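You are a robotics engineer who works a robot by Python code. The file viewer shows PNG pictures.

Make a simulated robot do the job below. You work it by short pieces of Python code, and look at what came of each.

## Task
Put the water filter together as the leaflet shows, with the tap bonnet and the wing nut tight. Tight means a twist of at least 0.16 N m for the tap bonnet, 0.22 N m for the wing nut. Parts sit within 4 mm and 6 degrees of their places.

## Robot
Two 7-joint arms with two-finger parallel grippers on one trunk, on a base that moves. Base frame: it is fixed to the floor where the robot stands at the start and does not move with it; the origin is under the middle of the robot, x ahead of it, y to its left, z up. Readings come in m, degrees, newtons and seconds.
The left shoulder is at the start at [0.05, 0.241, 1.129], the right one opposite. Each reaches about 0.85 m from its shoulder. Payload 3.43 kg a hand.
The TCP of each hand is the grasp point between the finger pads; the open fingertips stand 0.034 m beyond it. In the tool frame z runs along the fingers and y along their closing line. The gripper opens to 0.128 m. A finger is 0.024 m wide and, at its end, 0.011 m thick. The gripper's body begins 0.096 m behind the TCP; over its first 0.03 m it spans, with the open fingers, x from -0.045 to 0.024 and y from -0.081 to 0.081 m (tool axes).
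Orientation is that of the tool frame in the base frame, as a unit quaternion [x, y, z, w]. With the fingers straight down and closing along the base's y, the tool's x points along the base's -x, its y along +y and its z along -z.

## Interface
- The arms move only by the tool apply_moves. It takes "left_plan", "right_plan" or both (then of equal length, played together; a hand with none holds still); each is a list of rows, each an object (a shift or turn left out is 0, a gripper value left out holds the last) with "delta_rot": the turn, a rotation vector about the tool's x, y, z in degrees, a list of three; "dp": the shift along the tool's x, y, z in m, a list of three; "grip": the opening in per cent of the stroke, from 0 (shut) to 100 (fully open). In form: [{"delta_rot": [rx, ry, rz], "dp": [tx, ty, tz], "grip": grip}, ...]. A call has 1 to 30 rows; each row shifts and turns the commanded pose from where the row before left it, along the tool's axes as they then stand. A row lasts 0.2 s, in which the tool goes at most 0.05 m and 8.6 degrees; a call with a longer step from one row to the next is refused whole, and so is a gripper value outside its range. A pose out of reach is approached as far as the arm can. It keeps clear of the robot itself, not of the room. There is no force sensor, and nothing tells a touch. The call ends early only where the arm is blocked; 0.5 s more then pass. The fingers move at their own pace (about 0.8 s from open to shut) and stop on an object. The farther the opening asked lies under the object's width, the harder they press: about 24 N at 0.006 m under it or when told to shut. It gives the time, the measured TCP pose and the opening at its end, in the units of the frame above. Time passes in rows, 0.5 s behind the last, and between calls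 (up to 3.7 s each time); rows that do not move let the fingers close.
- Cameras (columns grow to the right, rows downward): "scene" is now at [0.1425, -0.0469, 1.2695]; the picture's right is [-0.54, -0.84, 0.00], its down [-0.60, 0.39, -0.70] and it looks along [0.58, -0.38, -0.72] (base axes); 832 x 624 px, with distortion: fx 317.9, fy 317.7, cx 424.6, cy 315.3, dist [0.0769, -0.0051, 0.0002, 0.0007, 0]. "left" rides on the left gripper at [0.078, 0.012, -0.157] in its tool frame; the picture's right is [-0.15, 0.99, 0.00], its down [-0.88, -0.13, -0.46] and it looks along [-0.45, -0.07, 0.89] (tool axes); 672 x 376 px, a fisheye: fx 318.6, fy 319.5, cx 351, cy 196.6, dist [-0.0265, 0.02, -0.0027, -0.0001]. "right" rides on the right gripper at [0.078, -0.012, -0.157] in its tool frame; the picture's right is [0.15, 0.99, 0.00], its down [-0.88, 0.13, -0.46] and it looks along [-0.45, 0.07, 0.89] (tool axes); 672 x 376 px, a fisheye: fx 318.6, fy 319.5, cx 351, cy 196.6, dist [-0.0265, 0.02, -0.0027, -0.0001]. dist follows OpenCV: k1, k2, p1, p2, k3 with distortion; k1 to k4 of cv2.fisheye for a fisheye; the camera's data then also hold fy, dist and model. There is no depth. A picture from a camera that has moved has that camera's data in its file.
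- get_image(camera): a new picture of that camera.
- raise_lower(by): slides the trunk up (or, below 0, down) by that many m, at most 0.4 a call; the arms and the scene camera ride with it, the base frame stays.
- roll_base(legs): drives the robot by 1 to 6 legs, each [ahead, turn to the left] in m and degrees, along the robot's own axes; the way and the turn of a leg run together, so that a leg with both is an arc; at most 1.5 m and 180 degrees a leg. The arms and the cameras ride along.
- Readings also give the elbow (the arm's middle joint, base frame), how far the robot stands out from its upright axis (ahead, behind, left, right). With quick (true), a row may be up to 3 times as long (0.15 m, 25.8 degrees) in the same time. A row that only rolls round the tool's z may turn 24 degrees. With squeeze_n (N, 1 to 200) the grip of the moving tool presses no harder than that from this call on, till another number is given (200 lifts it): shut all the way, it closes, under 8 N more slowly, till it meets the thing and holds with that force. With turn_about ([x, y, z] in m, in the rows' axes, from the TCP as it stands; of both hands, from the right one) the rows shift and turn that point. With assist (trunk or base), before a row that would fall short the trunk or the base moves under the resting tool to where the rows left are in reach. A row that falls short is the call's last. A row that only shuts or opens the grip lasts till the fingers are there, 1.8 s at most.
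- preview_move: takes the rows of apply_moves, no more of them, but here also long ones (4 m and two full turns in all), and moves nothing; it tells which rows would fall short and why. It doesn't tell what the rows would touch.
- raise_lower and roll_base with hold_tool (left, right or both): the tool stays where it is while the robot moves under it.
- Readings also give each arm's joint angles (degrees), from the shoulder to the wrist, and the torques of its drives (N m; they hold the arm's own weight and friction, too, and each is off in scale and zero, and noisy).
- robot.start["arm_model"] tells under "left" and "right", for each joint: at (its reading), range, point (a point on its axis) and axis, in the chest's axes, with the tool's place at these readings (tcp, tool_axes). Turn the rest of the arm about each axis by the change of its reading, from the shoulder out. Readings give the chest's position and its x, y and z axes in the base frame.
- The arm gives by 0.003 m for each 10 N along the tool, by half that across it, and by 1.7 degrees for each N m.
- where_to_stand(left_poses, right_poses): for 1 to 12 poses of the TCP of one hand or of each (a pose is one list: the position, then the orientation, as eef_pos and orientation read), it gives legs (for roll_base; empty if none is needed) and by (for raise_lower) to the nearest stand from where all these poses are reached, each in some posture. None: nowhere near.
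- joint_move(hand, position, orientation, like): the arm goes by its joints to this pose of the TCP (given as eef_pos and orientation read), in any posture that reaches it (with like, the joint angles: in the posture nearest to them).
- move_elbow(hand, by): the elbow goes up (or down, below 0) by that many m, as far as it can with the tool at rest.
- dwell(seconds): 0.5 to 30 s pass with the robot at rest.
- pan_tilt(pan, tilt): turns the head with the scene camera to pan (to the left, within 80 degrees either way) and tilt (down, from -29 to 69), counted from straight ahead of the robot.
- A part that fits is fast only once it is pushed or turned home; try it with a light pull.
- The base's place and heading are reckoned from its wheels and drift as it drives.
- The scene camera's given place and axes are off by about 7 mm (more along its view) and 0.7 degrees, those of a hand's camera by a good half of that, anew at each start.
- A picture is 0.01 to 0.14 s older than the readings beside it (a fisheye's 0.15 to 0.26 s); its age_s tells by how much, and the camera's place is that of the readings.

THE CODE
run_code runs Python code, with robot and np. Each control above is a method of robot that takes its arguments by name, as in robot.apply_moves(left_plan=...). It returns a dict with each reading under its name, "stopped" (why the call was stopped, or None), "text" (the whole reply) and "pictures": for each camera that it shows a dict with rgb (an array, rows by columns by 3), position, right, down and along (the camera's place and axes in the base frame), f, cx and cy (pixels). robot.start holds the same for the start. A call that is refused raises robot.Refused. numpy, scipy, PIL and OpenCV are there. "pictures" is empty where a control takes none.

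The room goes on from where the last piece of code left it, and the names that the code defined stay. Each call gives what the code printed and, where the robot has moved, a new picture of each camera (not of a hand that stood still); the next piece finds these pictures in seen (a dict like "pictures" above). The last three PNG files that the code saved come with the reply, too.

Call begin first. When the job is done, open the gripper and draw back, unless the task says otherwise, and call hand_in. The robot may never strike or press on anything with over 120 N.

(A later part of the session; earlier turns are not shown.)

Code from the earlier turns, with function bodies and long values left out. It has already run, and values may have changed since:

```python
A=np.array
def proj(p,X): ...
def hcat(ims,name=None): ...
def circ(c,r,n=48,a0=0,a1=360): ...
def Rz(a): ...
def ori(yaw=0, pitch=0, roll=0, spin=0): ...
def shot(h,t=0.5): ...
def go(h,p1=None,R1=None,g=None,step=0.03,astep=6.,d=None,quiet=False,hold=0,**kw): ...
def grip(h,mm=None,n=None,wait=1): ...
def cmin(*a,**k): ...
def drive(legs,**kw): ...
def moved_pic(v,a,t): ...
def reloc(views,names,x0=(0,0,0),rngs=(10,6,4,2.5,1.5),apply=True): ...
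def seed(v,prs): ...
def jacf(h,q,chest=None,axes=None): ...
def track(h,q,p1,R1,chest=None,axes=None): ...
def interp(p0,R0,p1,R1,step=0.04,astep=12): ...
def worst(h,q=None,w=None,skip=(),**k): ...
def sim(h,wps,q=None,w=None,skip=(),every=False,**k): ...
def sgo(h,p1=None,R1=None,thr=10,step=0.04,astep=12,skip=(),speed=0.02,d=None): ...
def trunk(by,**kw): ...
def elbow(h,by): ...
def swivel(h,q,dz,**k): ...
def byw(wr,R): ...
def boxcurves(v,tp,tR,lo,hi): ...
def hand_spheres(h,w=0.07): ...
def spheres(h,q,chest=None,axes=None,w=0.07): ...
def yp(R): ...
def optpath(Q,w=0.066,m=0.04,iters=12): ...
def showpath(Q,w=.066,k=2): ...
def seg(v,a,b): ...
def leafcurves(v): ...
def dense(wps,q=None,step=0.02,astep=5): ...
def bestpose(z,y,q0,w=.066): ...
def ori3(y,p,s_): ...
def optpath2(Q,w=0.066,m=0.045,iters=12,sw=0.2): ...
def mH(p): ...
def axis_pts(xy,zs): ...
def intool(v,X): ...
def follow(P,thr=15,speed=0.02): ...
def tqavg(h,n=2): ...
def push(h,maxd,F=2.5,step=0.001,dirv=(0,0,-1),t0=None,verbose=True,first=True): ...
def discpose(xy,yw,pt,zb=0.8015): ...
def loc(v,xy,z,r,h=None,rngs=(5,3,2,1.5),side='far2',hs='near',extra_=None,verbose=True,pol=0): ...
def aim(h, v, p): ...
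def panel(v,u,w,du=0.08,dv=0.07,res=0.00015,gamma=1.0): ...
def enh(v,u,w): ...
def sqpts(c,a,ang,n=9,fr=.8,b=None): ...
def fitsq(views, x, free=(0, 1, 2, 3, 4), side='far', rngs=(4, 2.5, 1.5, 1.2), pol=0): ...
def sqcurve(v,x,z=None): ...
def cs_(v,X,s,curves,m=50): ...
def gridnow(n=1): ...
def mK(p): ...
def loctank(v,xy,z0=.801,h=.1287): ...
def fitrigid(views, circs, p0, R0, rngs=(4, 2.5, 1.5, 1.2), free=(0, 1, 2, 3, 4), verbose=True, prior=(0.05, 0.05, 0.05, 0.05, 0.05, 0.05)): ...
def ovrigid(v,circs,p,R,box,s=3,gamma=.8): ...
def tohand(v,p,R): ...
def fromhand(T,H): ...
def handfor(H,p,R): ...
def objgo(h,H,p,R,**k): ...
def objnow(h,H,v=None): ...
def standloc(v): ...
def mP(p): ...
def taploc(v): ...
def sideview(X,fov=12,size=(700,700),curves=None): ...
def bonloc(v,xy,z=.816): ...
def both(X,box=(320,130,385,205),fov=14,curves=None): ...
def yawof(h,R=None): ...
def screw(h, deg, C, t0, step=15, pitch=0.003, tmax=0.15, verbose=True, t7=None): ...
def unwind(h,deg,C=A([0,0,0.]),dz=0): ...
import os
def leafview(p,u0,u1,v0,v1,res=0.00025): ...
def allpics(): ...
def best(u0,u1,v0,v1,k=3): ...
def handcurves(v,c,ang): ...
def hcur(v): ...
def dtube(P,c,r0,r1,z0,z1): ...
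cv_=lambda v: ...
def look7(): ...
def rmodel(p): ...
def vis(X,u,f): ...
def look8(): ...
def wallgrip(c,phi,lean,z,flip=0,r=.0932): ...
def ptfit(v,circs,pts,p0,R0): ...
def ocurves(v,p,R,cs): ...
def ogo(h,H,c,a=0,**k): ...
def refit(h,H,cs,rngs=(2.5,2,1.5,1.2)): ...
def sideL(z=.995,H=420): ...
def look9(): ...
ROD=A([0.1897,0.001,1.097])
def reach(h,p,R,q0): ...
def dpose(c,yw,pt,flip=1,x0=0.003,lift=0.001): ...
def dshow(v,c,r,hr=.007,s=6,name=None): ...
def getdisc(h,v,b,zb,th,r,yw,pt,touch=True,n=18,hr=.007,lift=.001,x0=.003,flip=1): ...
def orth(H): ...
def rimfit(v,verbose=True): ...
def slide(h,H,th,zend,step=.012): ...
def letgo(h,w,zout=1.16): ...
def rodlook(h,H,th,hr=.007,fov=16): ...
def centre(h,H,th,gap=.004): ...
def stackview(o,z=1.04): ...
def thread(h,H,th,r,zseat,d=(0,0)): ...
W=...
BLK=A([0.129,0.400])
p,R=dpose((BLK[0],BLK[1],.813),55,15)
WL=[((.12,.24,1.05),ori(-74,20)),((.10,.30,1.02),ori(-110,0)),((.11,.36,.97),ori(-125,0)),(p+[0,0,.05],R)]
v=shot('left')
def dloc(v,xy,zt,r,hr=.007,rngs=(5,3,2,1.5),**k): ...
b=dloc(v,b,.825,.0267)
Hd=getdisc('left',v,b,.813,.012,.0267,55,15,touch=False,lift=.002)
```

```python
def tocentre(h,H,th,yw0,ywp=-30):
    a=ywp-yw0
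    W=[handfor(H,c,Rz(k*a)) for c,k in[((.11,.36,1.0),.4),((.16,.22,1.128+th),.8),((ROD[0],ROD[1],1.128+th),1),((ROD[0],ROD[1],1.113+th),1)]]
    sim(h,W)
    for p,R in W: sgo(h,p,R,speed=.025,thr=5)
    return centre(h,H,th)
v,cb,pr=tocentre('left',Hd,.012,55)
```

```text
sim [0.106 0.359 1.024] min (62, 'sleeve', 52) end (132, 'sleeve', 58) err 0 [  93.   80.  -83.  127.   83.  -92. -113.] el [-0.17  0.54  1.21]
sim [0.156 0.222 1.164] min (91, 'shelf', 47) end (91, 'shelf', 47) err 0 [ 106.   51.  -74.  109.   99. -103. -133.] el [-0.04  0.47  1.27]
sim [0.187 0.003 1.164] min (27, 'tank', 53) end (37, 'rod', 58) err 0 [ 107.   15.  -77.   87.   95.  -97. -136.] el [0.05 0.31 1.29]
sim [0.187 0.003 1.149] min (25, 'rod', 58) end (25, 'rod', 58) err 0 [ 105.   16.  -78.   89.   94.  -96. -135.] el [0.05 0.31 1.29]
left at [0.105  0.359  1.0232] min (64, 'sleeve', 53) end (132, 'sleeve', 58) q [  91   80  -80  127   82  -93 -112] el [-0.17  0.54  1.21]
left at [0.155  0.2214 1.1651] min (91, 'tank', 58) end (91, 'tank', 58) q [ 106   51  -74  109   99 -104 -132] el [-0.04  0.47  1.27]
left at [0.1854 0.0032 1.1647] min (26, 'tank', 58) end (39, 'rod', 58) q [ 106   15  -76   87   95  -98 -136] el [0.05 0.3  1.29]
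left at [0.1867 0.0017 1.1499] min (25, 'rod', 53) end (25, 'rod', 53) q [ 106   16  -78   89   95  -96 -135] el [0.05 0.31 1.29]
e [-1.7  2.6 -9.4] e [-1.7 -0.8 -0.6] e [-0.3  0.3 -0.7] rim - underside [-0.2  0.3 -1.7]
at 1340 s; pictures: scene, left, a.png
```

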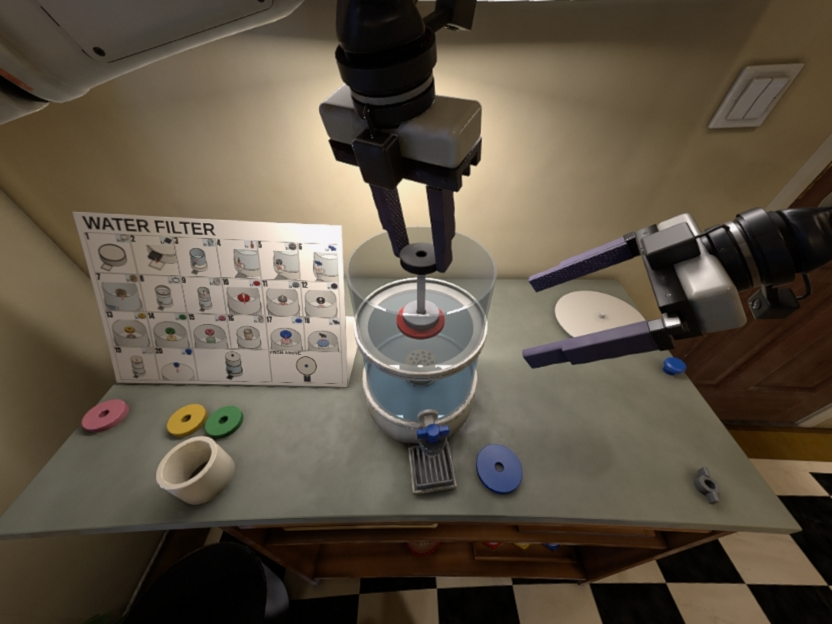

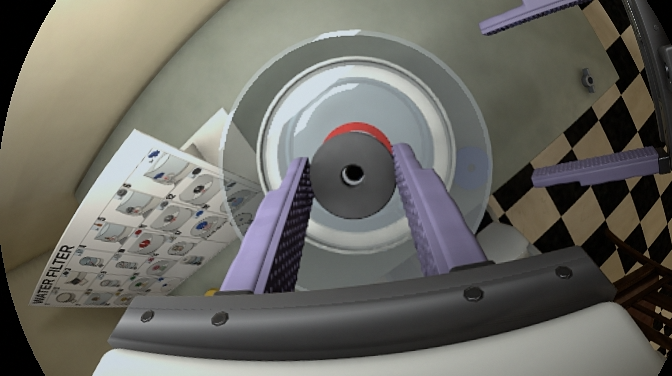

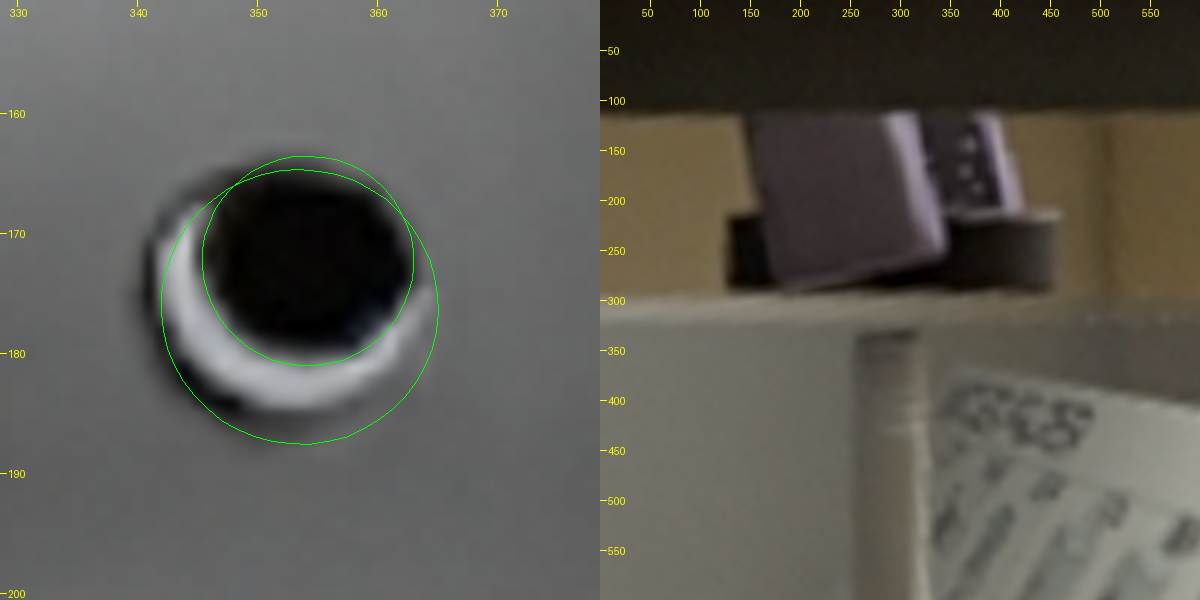

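```python
ok=thread('left',Hd,.012,.0267,1.0178,d=(.0002,-.0005))
```

```text
push False 1133.8:1133.5/[ 0.  -0.3 -0.2] 1132.8:1133.9/[-0.1  0.1  0.6] 1131.8:1132.0/[ 0.4 -0.2  0.2] 1130.8:1132.0/[-0.  -0.1  0.4] 1129.8:1131.0/[-0.2 -0.1 -0.1] 1128.8:1129.4/[0.1 0.6 0.4] 1127.8:1128.9/[ 0.2 -0.1 -0.1]
z 1092.5 e [ 0.2 -0.5] df [ 0.6  1.2 -0.8] | z 1079.3 e [ 0.1 -0.6] df [-0.  -1.1  0.1] | z 1066.7 e [-0.2 -0.3] df [ 0.6 -1.2  0.2] | z 1056.1 e [-0.1  1.2] df [-0.9  0.8 -0.6] | z 1043.6 e [0.5 0.3] df [0.  0.1 0.5] | z 1030.4 e [-0.2  0.6] df [ 0.7 -0.3 -0.4] | 
push True 1058.2:1058.8/[-0.  -0.1 -0.7] 1057.2:1056.9/[ 0.1 -0.2 -0.8] 1056.2:1056.8/[ 0.4 -0.2 -1.2] 1055.2:1055.8/[ 0.1  0.7 -0.6] 1054.2:1055.3/[ 0.8 -0.3 -1.8] 1053.2:1054.1/[-0.3  0.7 -0.3] 1052.2:1052.0/[ 0.9 -0.3 -2.7]
underside [0.1881 0.0035 1.0174] seat 1.0178 (10, 'rod', 58)
at 1363 s; pictures: scene, left, a.png
```

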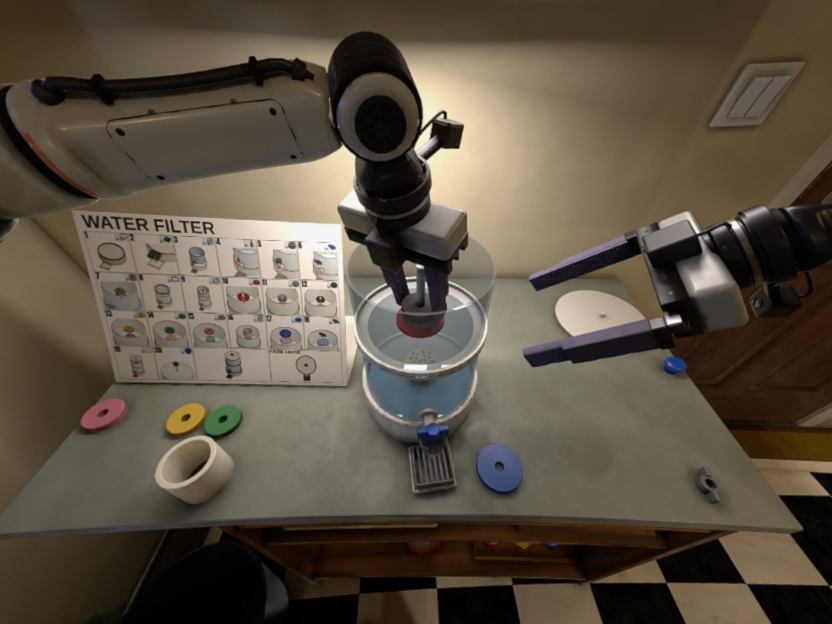

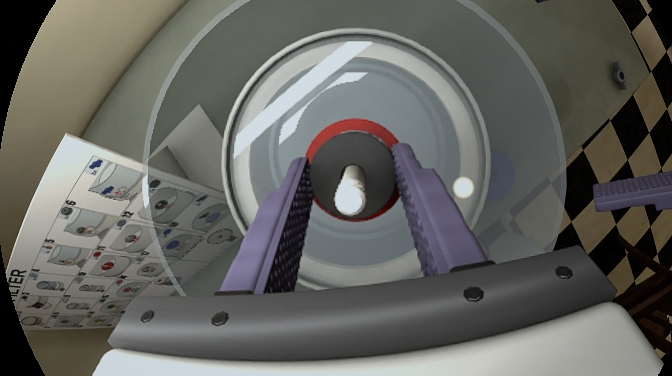

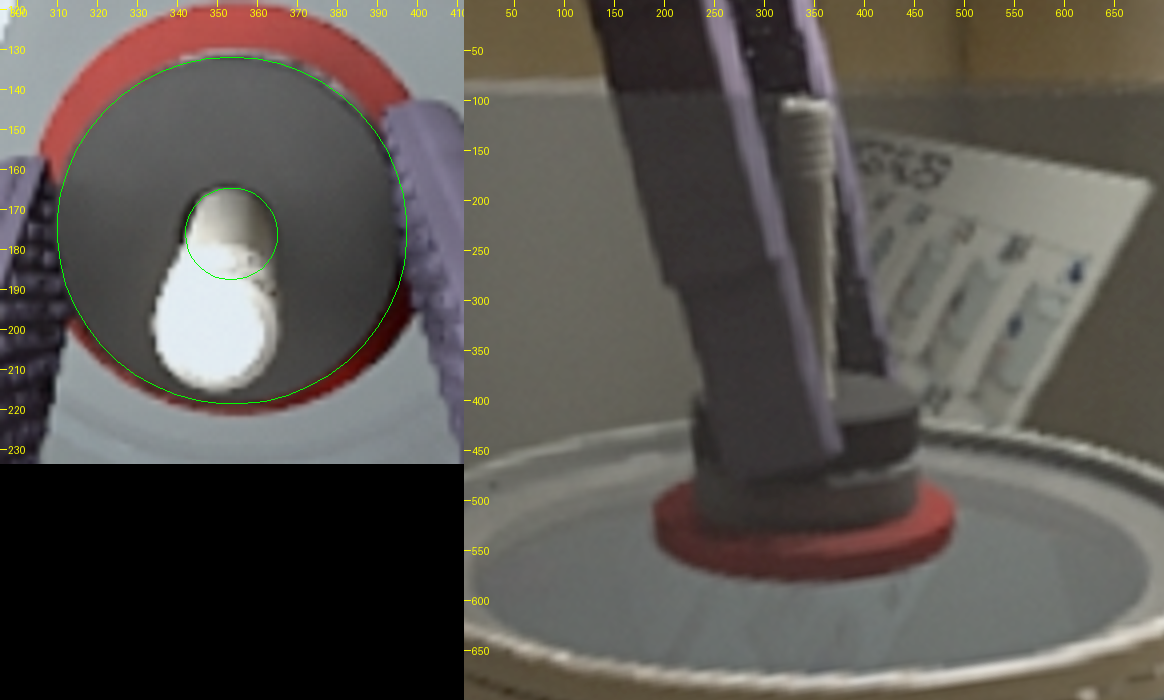

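```python
def fetch(xy,yw,r,zt,w=66):
    p,R=dpose((xy[0],xy[1],.801),yw,15)
    WL=[((.155,.22,1.165),ori(-15,15,0,180)),((.11,(.36+xy[1])/2,1.0),ori((yw-15)/2,15,0,180)),(p+[0,0,.05],R)]
    print(cmin('left',reach('left',p,R,sim('left',WL))[0],w=w/1000))
    for i,(a,b) in enumerate(WL):
        sgo('left',a,b,speed=.03)
        if i==1: grip('left',w)
    im=stackview('right')
    v=shot('left'); b=dloc(v,xy,zt,r)
    hcat([cs_(v,(b[0],b[1],zt),5,[proj(v,circ((b[0],b[1],zt),x)) for x in(r,.007)],m=70),im],'a.png'); return v,b
letgo('left',64)
v,b=fetch(BLK,60,.0267,.813,64)
```

```text
left width 0.0641
left at [0.1845 0.004  1.1605] min (16, 'rod', 58) end (39, 'rod', 53) q [ 106   16  -77   89   95  -97 -135] el [0.05 0.31 1.3 ]
sim [0.155 0.22  1.165] min (25, 'tank', 53) end (85, 'tank', 58) err 0 [ 106.   51.  -73.  109.   99. -103. -135.] el [-0.04  0.47  1.27]
sim [0.11 0.38 1.  ] min (93, 'tank', 58) end (114, 'sleeve', 58) err 0 [  89.   82.  -84.  125.   79.  -88. -115.] el [-0.18  0.55  1.21]
sim [0.127 0.396 0.887] min (54, 'leaf', 58) end (54, 'leaf', 58) err 0 [ 77.  72. -93. 115.  65. -82. -74.] el [-0.13  0.53  1.18]
{'leaf': (30, 58), 'sleeve': (47, 50)}
left at [0.153  0.2203 1.166 ] min (25, 'tank', 53) end (86, 'tank', 58) q [ 105   51  -73  110   98 -103 -134] el [-0.04  0.47  1.27]
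left at [0.1134 0.3808 1.0005] min (100, 'shelf', 47) end (116, 'sleeve', 58) q [  89   82  -84  124   79  -87 -115] el [-0.18  0.55  1.21]
left width 0.0641
left at [0.1257 0.3968 0.8887] min (54, 'leaf', 58) end (54, 'leaf', 58) q [ 76  72 -91 115  66 -83 -74] el [-0.13  0.53  1.18]
loc [130.  400.8] shift [1.  0.8] n 77 res 0.16
at 1383 s; pictures: scene, left, a.png
```

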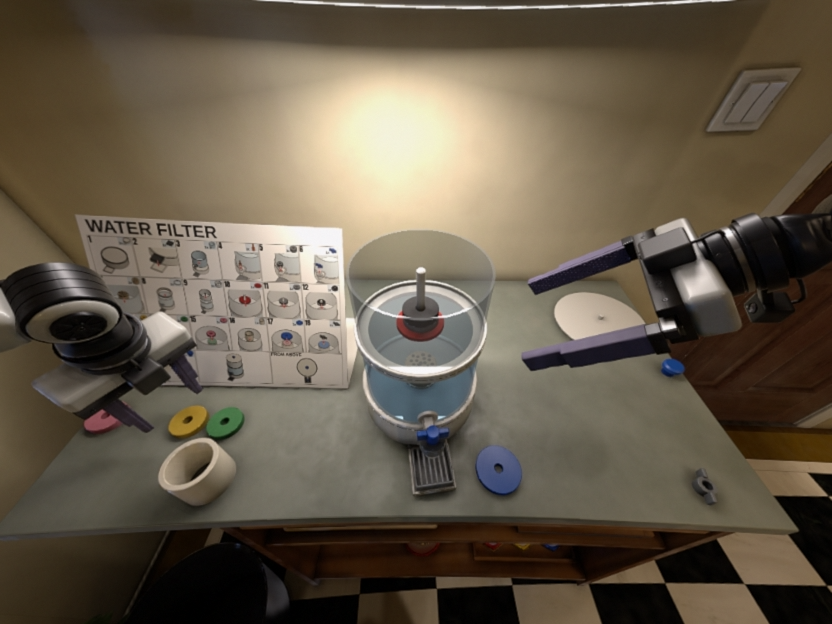

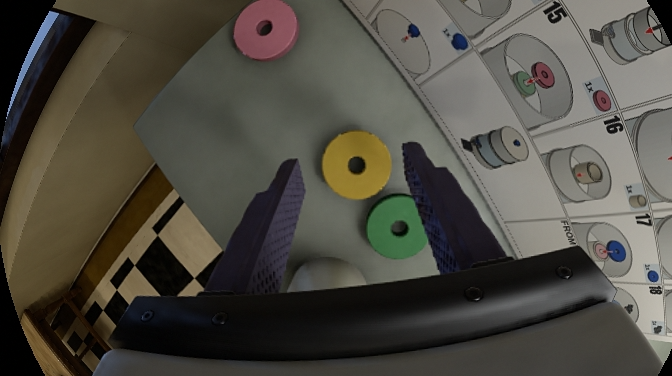

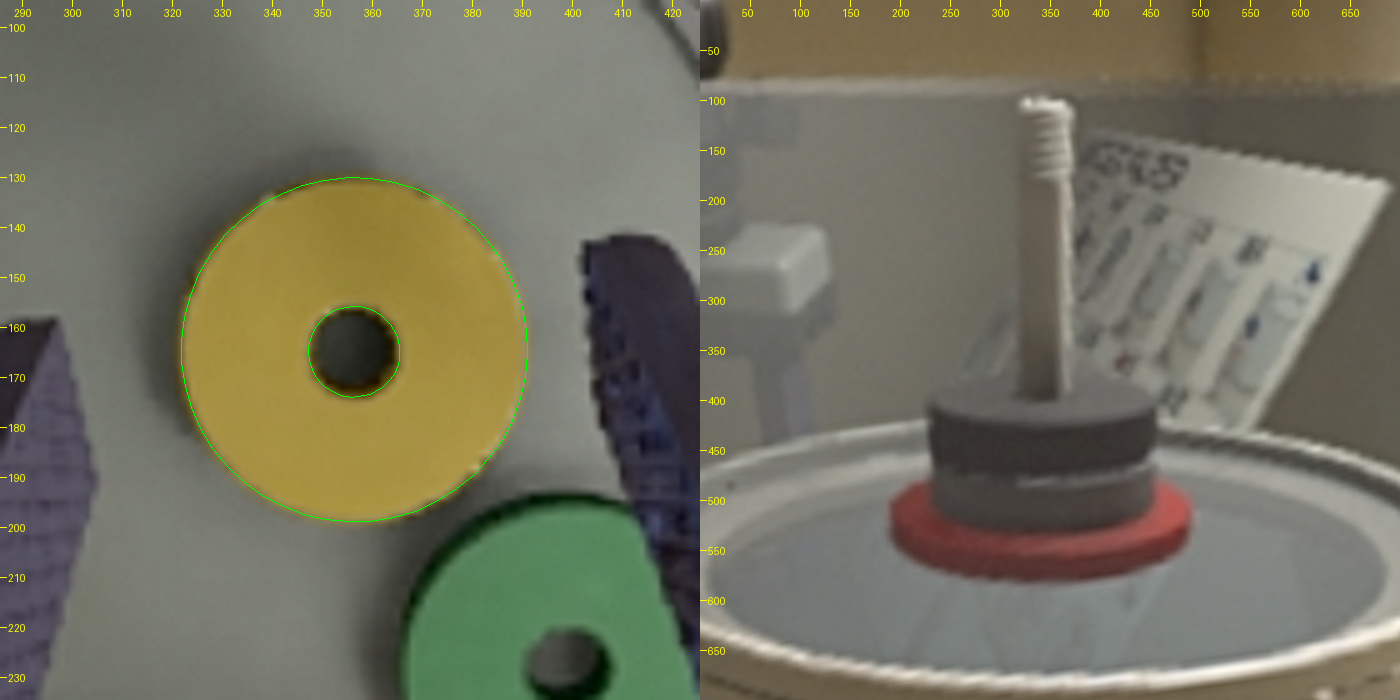

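```python
Hd=getdisc('left',v,b,.801,.012,.0267,60,15,touch=False,lift=.002)
os.rename('a.png','b.png')
v,cb,pr=tocentre('left',Hd,.012,60)
```

```text
left at [0.1277 0.394  0.8468] err [-0.  -1.2 -1.4] [-0.1  0.1 -0. ] w 0.0641 q [ 76  70 -99 112  62 -76 -72]
loc [130.2 401. ] shift [0.2 0.2] n 77 res 0.27
left at [0.1298 0.3951 0.8385] err [ 1.6 -0.6 -0.2] [-0.1  0.1  0.1] w 0.0641 q [ 76  69 -99 110  62 -75 -71]
left width 0.053
loc [130.7 399.8] shift [ 0.5 -1.2] n 64 res 0.20
in tool [-2.1  0.8 24.9]
left at [0.1294 0.3962 0.8632] err [ 1.2  0.5 -0.5] [-0.2  0.1  0.1] w 0.053 q [ 78  71 -97 112  64 -78 -73]
sim [0.106 0.359 1.025] min (55, 'leaf', 58) end (133, 'sleeve', 58) err 0 [  95.   79.  -86.  127.   82.  -92. -109.] el [-0.16  0.54  1.21]
sim [0.156 0.222 1.165] min (90, 'tank', 58) end (90, 'tank', 58) err 0 [ 108.   52.  -76.  109.   99. -102. -132.] el [-0.04  0.47  1.27]
sim [0.187 0.003 1.165] min (28, 'tank', 53) end (39, 'rod', 58) err 0 [ 108.   16.  -78.   88.   96.  -96. -136.] el [0.05 0.31 1.3 ]
sim [0.187 0.003 1.15 ] min (26, 'rod', 58) end (26, 'rod', 58) err 0 [ 106.   16.  -79.   90.   95.  -95. -135.] el [0.05 0.31 1.29]
left at [0.106  0.3573 1.0249] min (60, 'sleeve', 52) end (134, 'sleeve', 58) q [  93   79  -83  127   82  -93 -109] el [-0.16  0.54  1.21]
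left at [0.1539 0.2207 1.1635] min (88, 'tank', 58) end (88, 'tank', 58) q [ 106   51  -74  109   98 -103 -132] el [-0.04  0.47  1.26]
left at [0.1893 0.0047 1.1645] min (26, 'tank', 53) end (36, 'rod', 58) q [ 106   15  -76   88   94  -98 -136] el [0.05 0.31 1.29]
left at [0.1875 0.0046 1.1496] min (24, 'rod', 58) end (24, 'rod', 58) q [ 104   16  -77   89   93  -96 -136] el [0.05 0.31 1.29]
e [-3.7  0.9 -8.4] e [ 1.1  2.  -0.9] e [ 1.2  0.  -2. ] e [-1.5 -0.7  0.2] rim - underside [ 0.6  0.2 -0.6]
at 1410 s; pictures: scene, left, b.png, a.png
```

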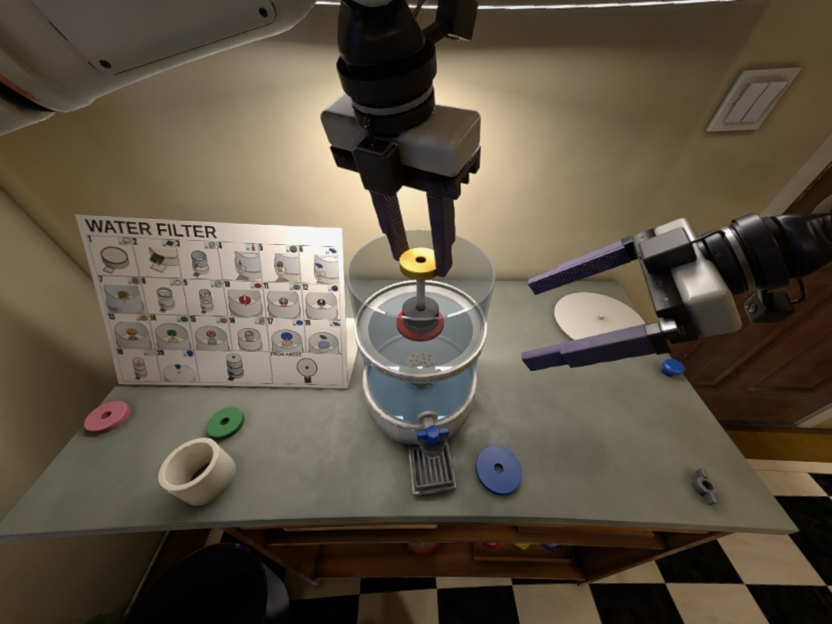

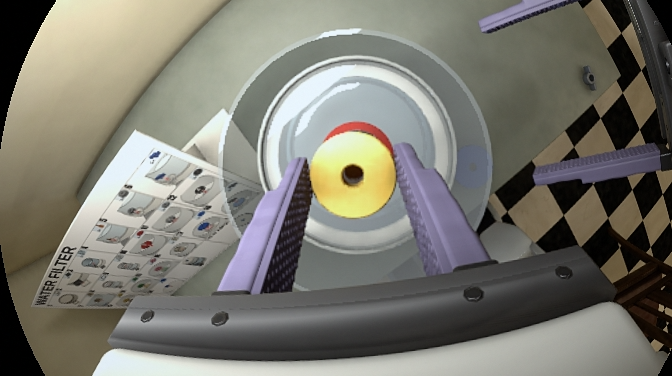

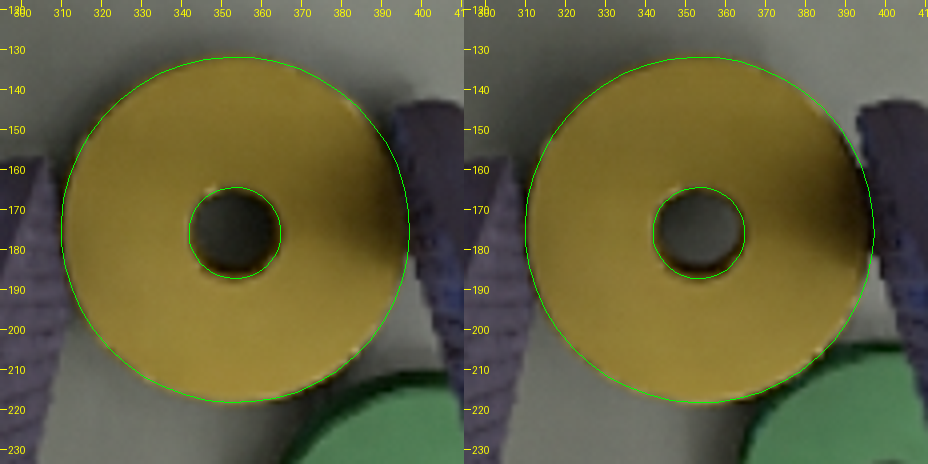

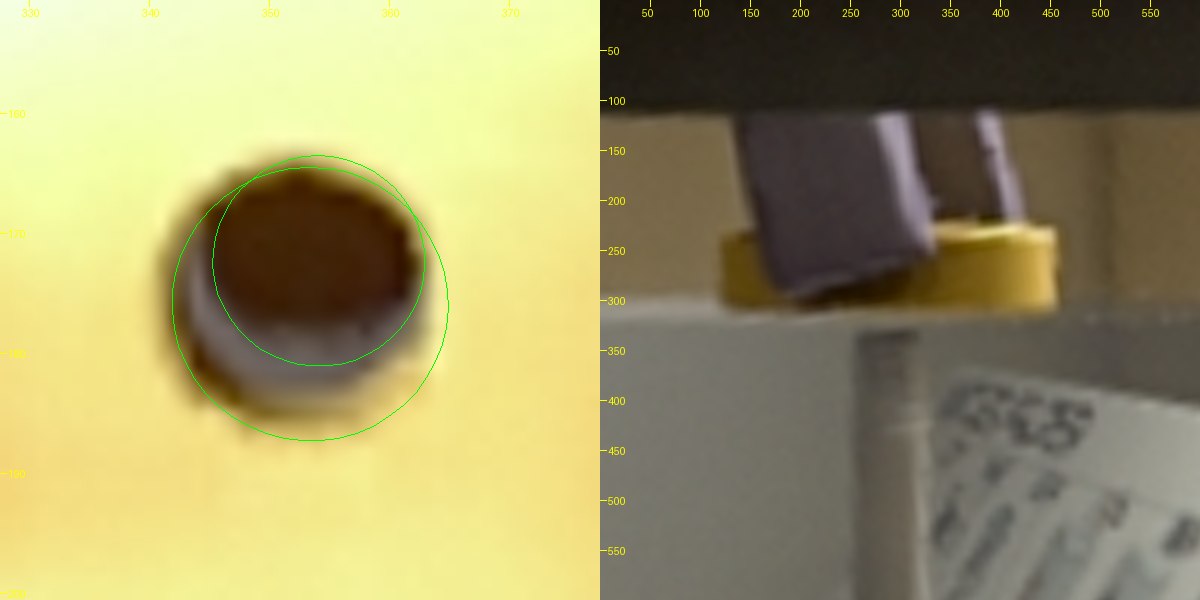

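```python
ok=thread('left',Hd,.012,.0267,1.0298,d=(.0007,-.0004))
```

```text
push False 1133.2:1133.1/[-0.2 -0.1 -0.2] 1132.2:1133.1/[-0.2  0.1  0.4] 1131.2:1131.8/[ 0.5 -0.1 -1.2] 1130.2:1131.8/[ 0.1 -0.3 -0.3] 1129.2:1130.0/[-0.2 -0.  -0. ] 1128.2:1127.9/[-0.4  0.1  0.2] 1127.2:1128.7/[ 0.1 -0.2 -0.4]
z 1090.5 e [0.9 0.7] df [ 0.4 -0.3 -0.9] | z 1077.8 e [0.  0.2] df [ 0.6 -0.3 -1.2] | z 1065.9 e [-0.7 -0.1] df [ 0.2  0.6 -0.7] | z 1054.7 e [-0.6 -0.3] df [-1.9  0.   0.2] | z 1041.4 e [0.7 0.3] df [ 1.6 -0.9 -0. ] | 
push True 1071.6:1071.4/[ 0.2 -0.1  0.1] 1070.6:1070.7/[ 0.4  0.4 -0. ] 1069.6:1070.3/[ 0.2  0.1 -0.3] 1068.6:1069.1/[ 0.5  0.3 -0.8] 1067.6:1067.9/[ 0.3  0.7 -2.9]
underside [0.1873 0.0039 1.0316] seat 1.0298 (11, 'rod', 58)
at 1429 s; pictures: scene, left, a.png
```

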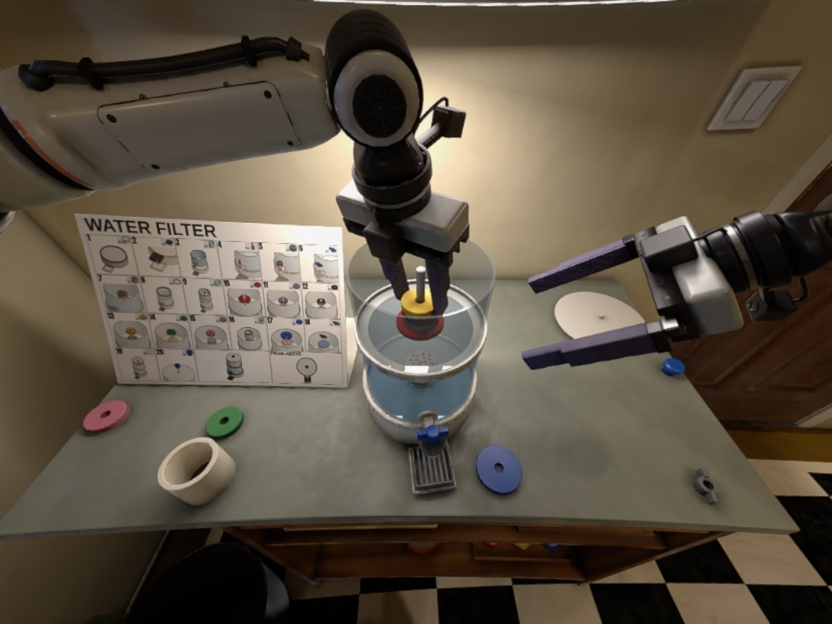

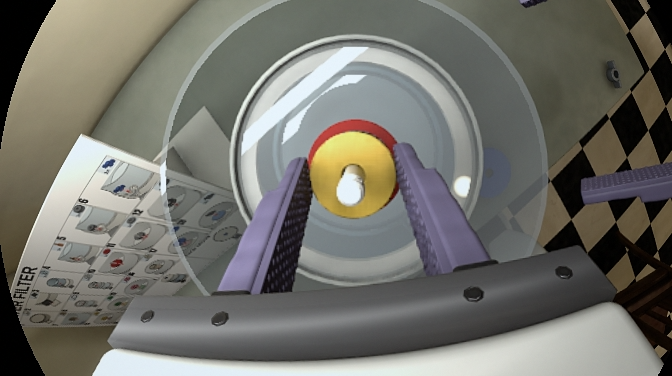

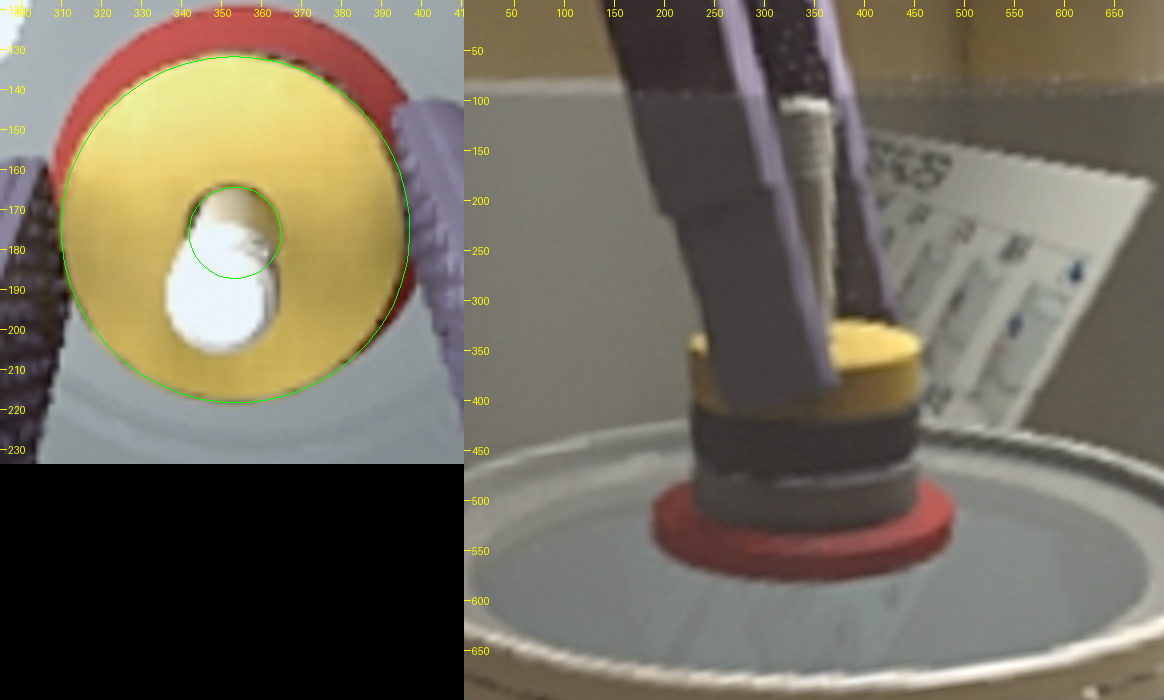

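```python
letgo('left',64)
v,b=fetch(A([0.1249,0.3384]),30,.0267,.813,66)
```

```text
left width 0.0636
left at [0.1843 0.0069 1.16  ] min (17, 'rod', 58) end (39, 'rod', 58) q [ 106   16  -76   89   95  -97 -136] el [0.05 0.31 1.29]
sim [0.155 0.22  1.165] min (25, 'tank', 53) end (85, 'tank', 58) err 0 [ 105.   51.  -73.  109.   99. -103. -135.] el [-0.04  0.47  1.27]
sim [0.11  0.349 1.   ] min (91, 'tank', 58) end (110, 'sleeve', 58) err 0 [  88.   81.  -82.  127.   81.  -85. -126.] el [-0.17  0.54  1.2 ]
sim [0.121 0.336 0.887] min (34, 'sleeve', 52) end (34, 'sleeve', 52) err 0 [ 75.  71. -92. 123.  62. -78. -94.] el [-0.13  0.53  1.17]
{'leaf': (44, 58), 'sleeve': (21, 51)}
left at [0.1542 0.2193 1.1656] min (27, 'tank', 53) end (84, 'tank', 58) q [ 106   51  -74  109   99 -103 -135] el [-0.04  0.47  1.27]
left at [0.1111 0.3503 0.9994] min (99, 'shelf', 47) end (109, 'sleeve', 58) q [  86   81  -81  127   80  -85 -126] el [-0.17  0.54  1.2 ]
left width 0.066
left at [0.1215 0.3351 0.8864] min (35, 'sleeve', 52) end (35, 'sleeve', 52) q [ 75  70 -92 122  62 -78 -94] el [-0.12  0.53  1.17]
loc [126.6 339. ] shift [1.7 0.6] n 77 res 0.41
at 1448 s; pictures: scene, left, a.png
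```

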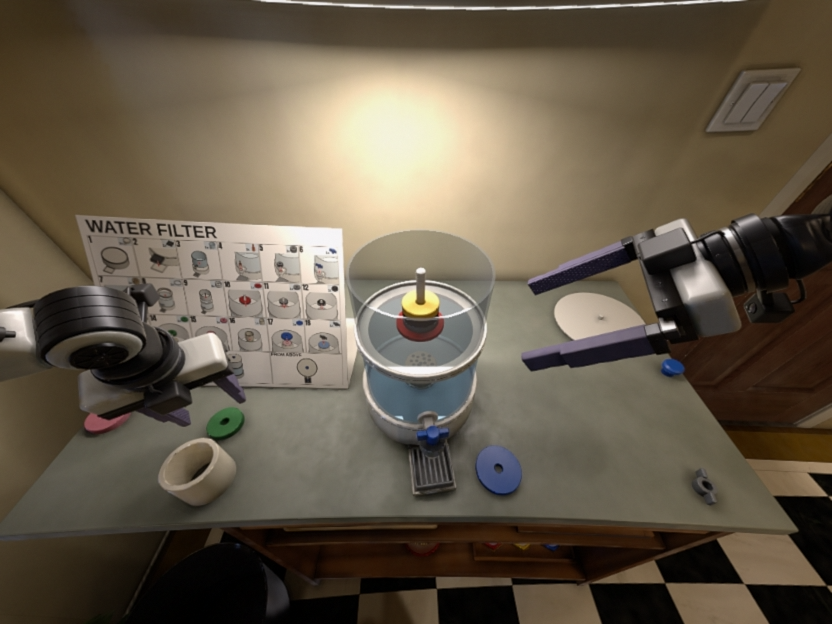

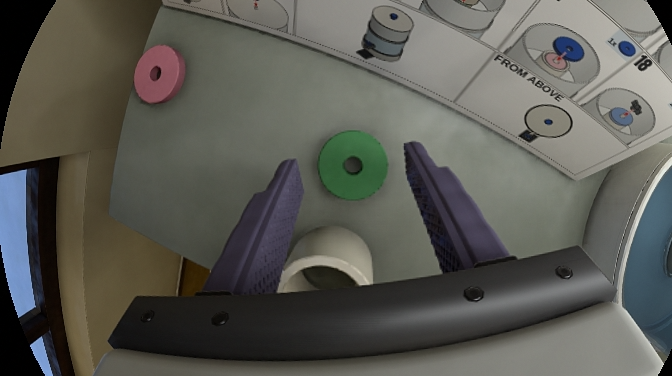

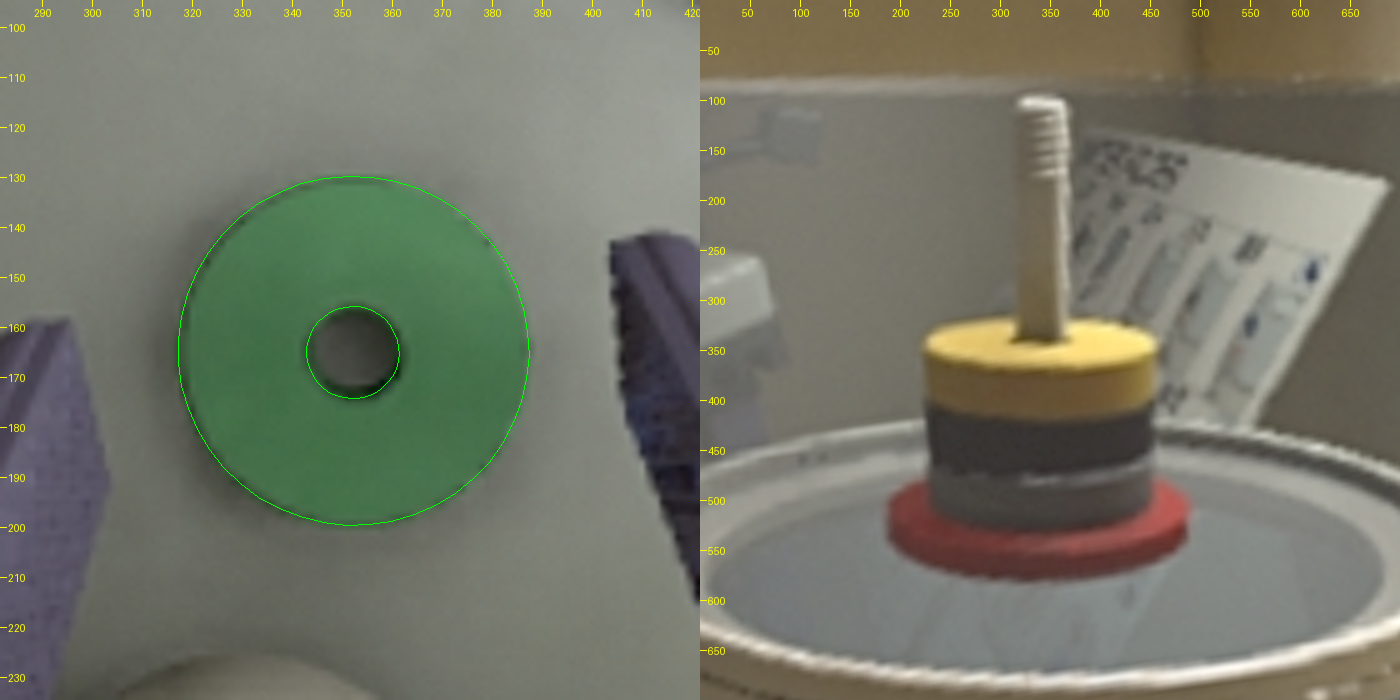

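```python
Hd=getdisc('left',v,b,.801,.012,.0265,30,15,touch=False,lift=.002)
os.rename('a.png','b.png')
go('left',d=(0,0,.04),step=.01)
v,cb,pr=tocentre('left',Hd,.012,30)
```

```text
left at [0.1207 0.3355 0.8509] err [-0.4 -2.  -0.1] [ 0.2 -0.1 -0.3] w 0.066 q [ 71  69 -94 120  57 -74 -92]
loc [126.6 339.1] shift [0.1 0. ] n 77 res 0.30
left at [0.1224 0.3369 0.8387] err [ 0.4 -0.   0.1] [ 0.2 -0.1 -0.3] w 0.066 q [ 70  68 -95 118  56 -72 -92]
left width 0.0532
loc [125.8 339.1] shift [-0.8  0. ] n 64 res 0.37
in tool [-3.3  0.9 25.8]
left at [0.1229 0.3382 0.8635] err [ 0.9  1.2 -0.1] [ 0.2 -0.1  0.3] w 0.0532 q [ 72  70 -93 121  59 -75 -93]
left at [0.1222 0.3371 0.9036] err [-0.  -0.2  0. ] [0.1 0.5 0.2] w 0.0532 q [ 76  71 -89 123  64 -81 -95]
sim [0.106 0.361 1.026] min (49, 'sleeve', 53) end (132, 'sleeve', 58) err 0 [  89.   83.  -79.  127.   84.  -88. -130.] el [-0.18  0.55  1.21]
sim [0.157 0.222 1.166] min (91, 'tank', 58) end (91, 'tank', 58) err 0 [ 104.   52.  -71.  109.   98. -103. -138.] el [-0.04  0.47  1.26]
sim [0.187 0.003 1.166] min (29, 'tank', 53) end (40, 'rod', 58) err 0 [ 105.   15.  -75.   88.   94.  -98. -135.] el [0.05 0.3  1.29]
sim [0.187 0.003 1.151] min (27, 'rod', 58) end (27, 'rod', 58) err 0 [ 104.   16.  -76.   90.   93.  -97. -135.] el [0.05 0.31 1.29]
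left at [0.1066 0.3605 1.026 ] min (59, 'sleeve', 53) end (134, 'sleeve', 58) q [  87   83  -77  126   84  -89 -130] el [-0.18  0.55  1.21]
left at [0.1568 0.2228 1.1658] min (92, 'tank', 58) end (92, 'tank', 58) q [ 103   52  -70  110   98 -104 -138] el [-0.04  0.47  1.26]
left at [0.1866 0.002  1.1652] min (28, 'tank', 53) end (40, 'rod', 58) q [ 104   15  -75   88   93  -98 -135] el [0.05 0.31 1.29]
left at [0.1872 0.0022 1.1509] min (27, 'rod', 58) end (27, 'rod', 58) q [ 103   16  -75   90   92  -97 -134] el [0.06 0.31 1.28]
e [-2.1  2.  -9.5] e [-0.5  0.  -1.1] rim - underside [-0.5  0.1 -2.3]
at 1473 s; pictures: scene, left, b.png, a.png
```

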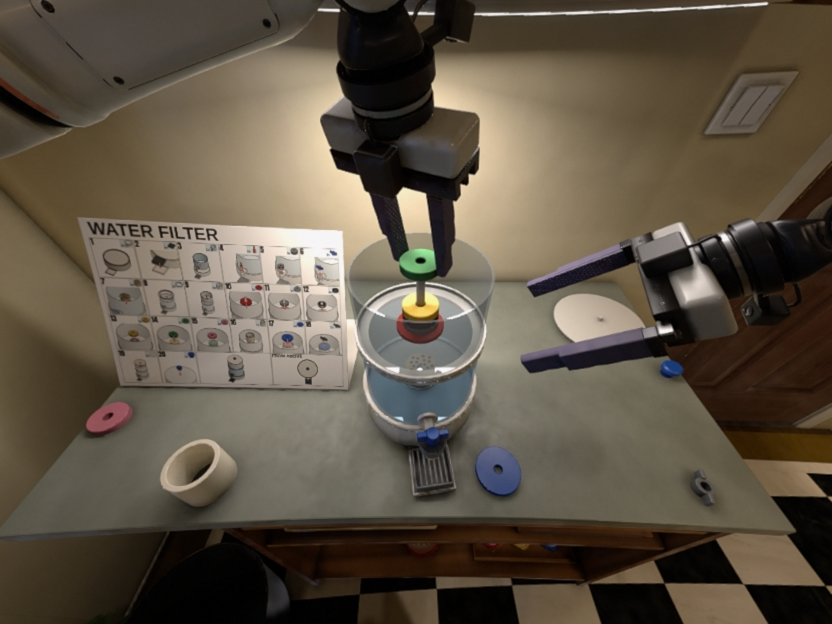

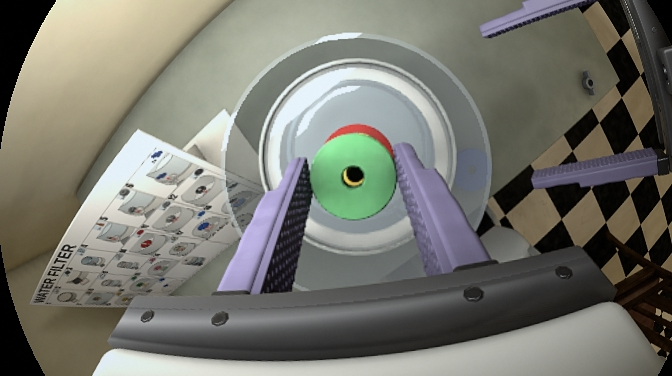

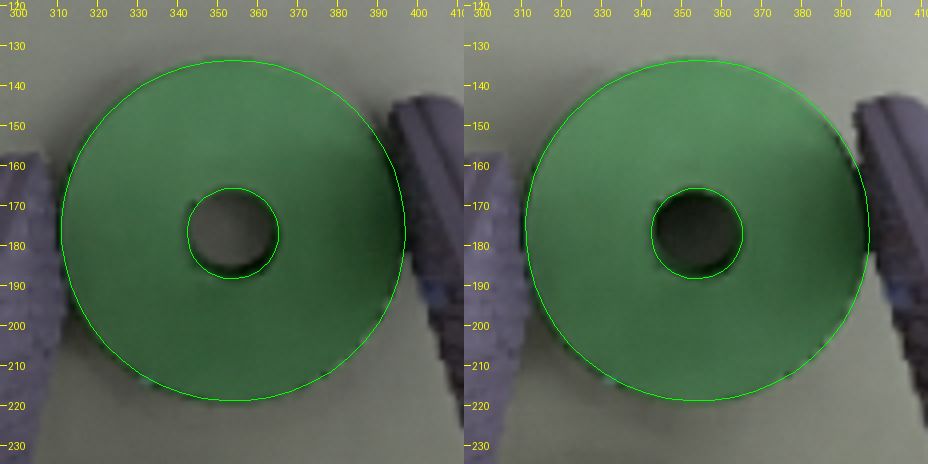

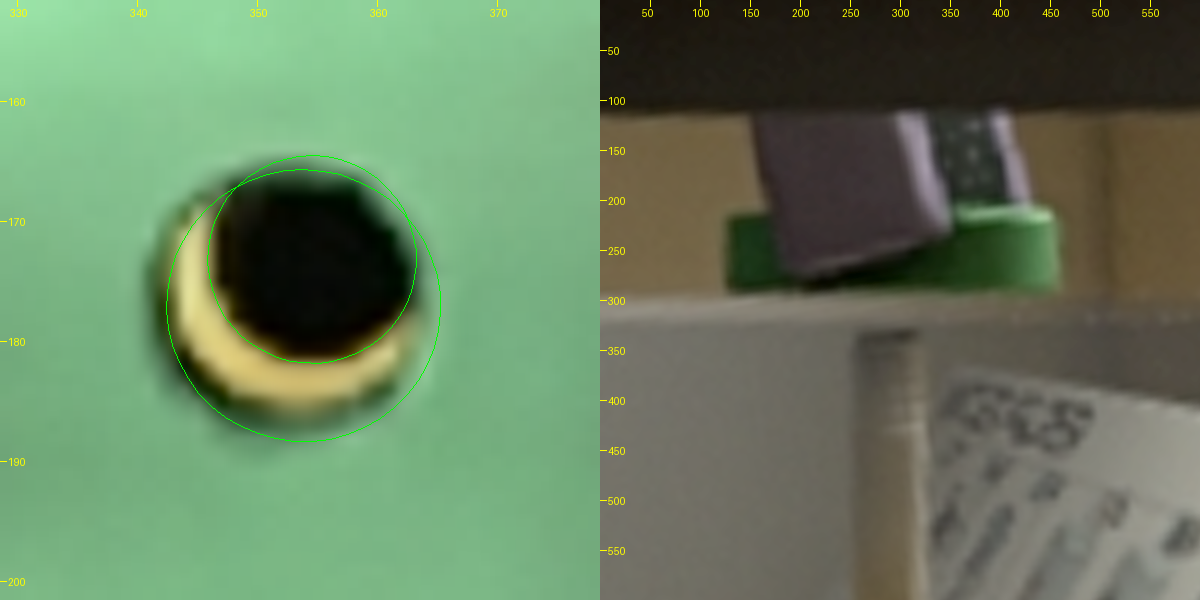

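```python
ok=thread('left',Hd,.012,.0265,1.0425,d=(0,-.0005))
```

```text
push False 1135.3:1134.4/[ 0.2  0.1 -0.6] 1134.3:1134.3/[ 0.3  0.3 -0.7] 1133.3:1133.5/[-0.   0.1 -0.4] 1132.3:1131.5/[-0.3  0.  -0. ] 1131.3:1131.0/[-0.1  0.7 -0.9] 1130.3:1131.0/[ 0.4  0.1 -0.6] 1129.3:1129.3/[ 0.1  0.1 -0.2]
z 1089.5 e [-0.8  0.5] df [ 0.  -0.  -0.6] | z 1079.5 e [-0.3 -0.2] df [-0.1  0.  -0. ] | z 1066.7 e [-0.3 -0.2] df [-0.1  0.2  1.1] | z 1055.8 e [ 0.4 -0.1] df [ 0.5 -0.6 -1.4] | 
push True 1084.0:1082.7/[ 0.1 -0.2 -0. ] 1083.0:1082.3/[-0.8  1.3 -0.7] 1082.0:1082.3/[-0.4  2.6 -2.2] 1081.0:1082.2/[-0.2  0.9 -4.5]
underside [0.1884 0.003  1.0436] seat 1.0425 (10, 'rod', 58)
at 1491 s; pictures: scene, left, a.png
```

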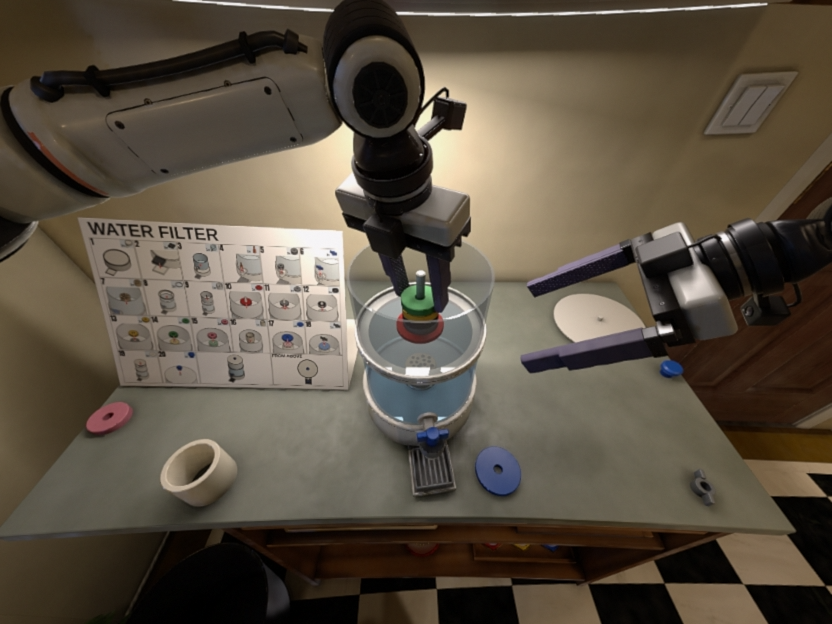

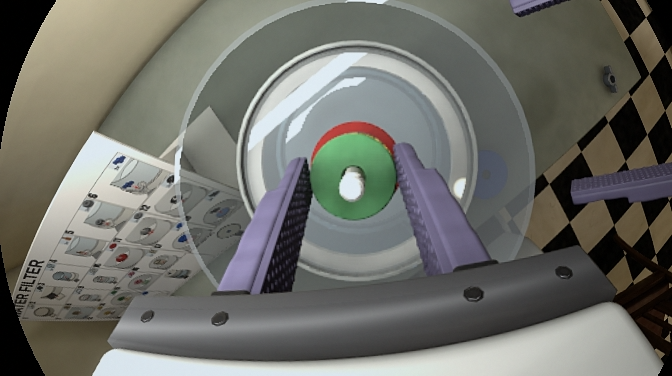

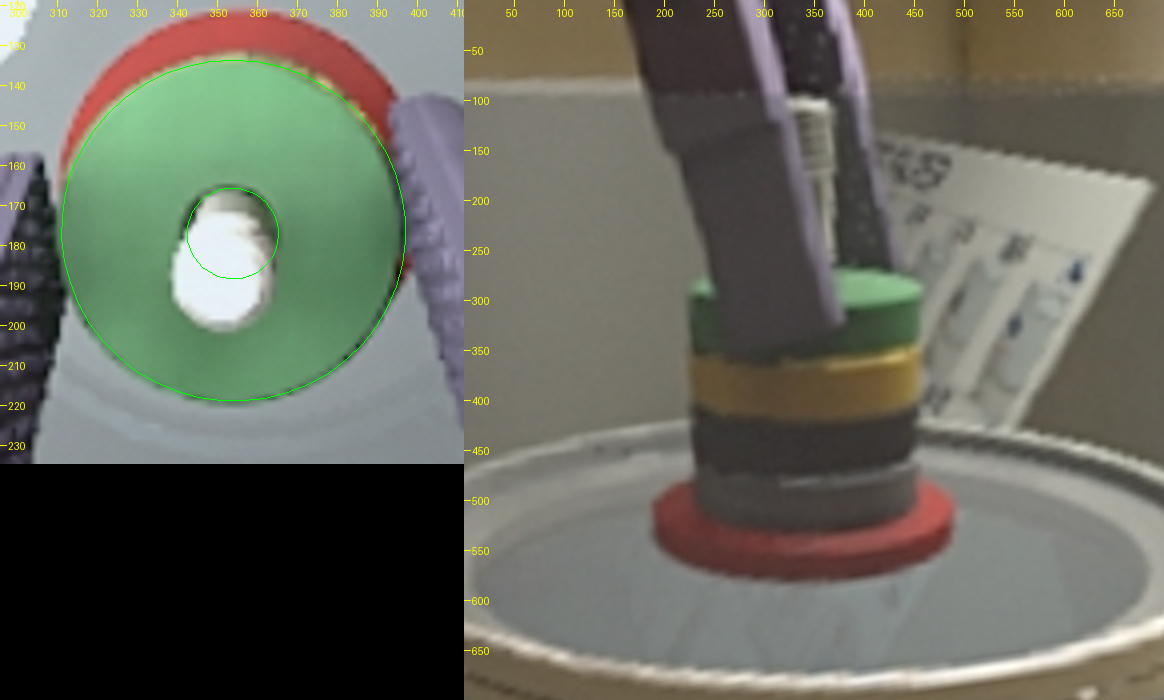

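```python
letgo('left',64)
v,b=fetch(A([0.1411,0.535]),35,.0265,.813,66)
```

```text
left width 0.0642
left at [0.1833 0.0039 1.1596] min (18, 'rod', 58) end (39, 'rod', 53) q [ 104   16  -74   89   92  -98 -134] el [0.05 0.31 1.29]
sim [0.155 0.22  1.165] min (25, 'tank', 53) end (85, 'tank', 58) err 0 [ 103.   51.  -70.  110.   97. -104. -135.] el [-0.04  0.47  1.26]
sim [0.11  0.448 1.   ] min (95, 'shelf', 47) end (129, 'sleeve', 58) err 0 [  83.   91.  -80.  117.   83.  -81. -143.] el [-0.23  0.55  1.21]
sim [0.137 0.532 0.887] min (55, 'leaf', 58) end (55, 'leaf', 58) err 0 [  73.   85.  -89.   99.   74.  -65. -126.] el [-0.2   0.55  1.2 ]
{'leaf': (30, 58), 'prop': (36, 58)}
left at [0.1548 0.2186 1.1647] min (25, 'tank', 53) end (84, 'tank', 58) q [ 102   51  -70  110   97 -105 -134] el [-0.04  0.47  1.26]
left at [0.1113 0.4469 1.0001] min (96, 'shelf', 47) end (129, 'sleeve', 58) q [  83   91  -79  118   83  -82 -143] el [-0.22  0.55  1.21]
left width 0.066
left at [0.1389 0.5325 0.8883] min (53, 'leaf', 58) end (53, 'leaf', 58) q [  71   85  -86   99   74  -66 -127] el [-0.2   0.55  1.19]
loc [142.7 536.1] shift [1.6 1.1] n 77 res 0.27
at 1512 s; pictures: scene, left, a.png
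```

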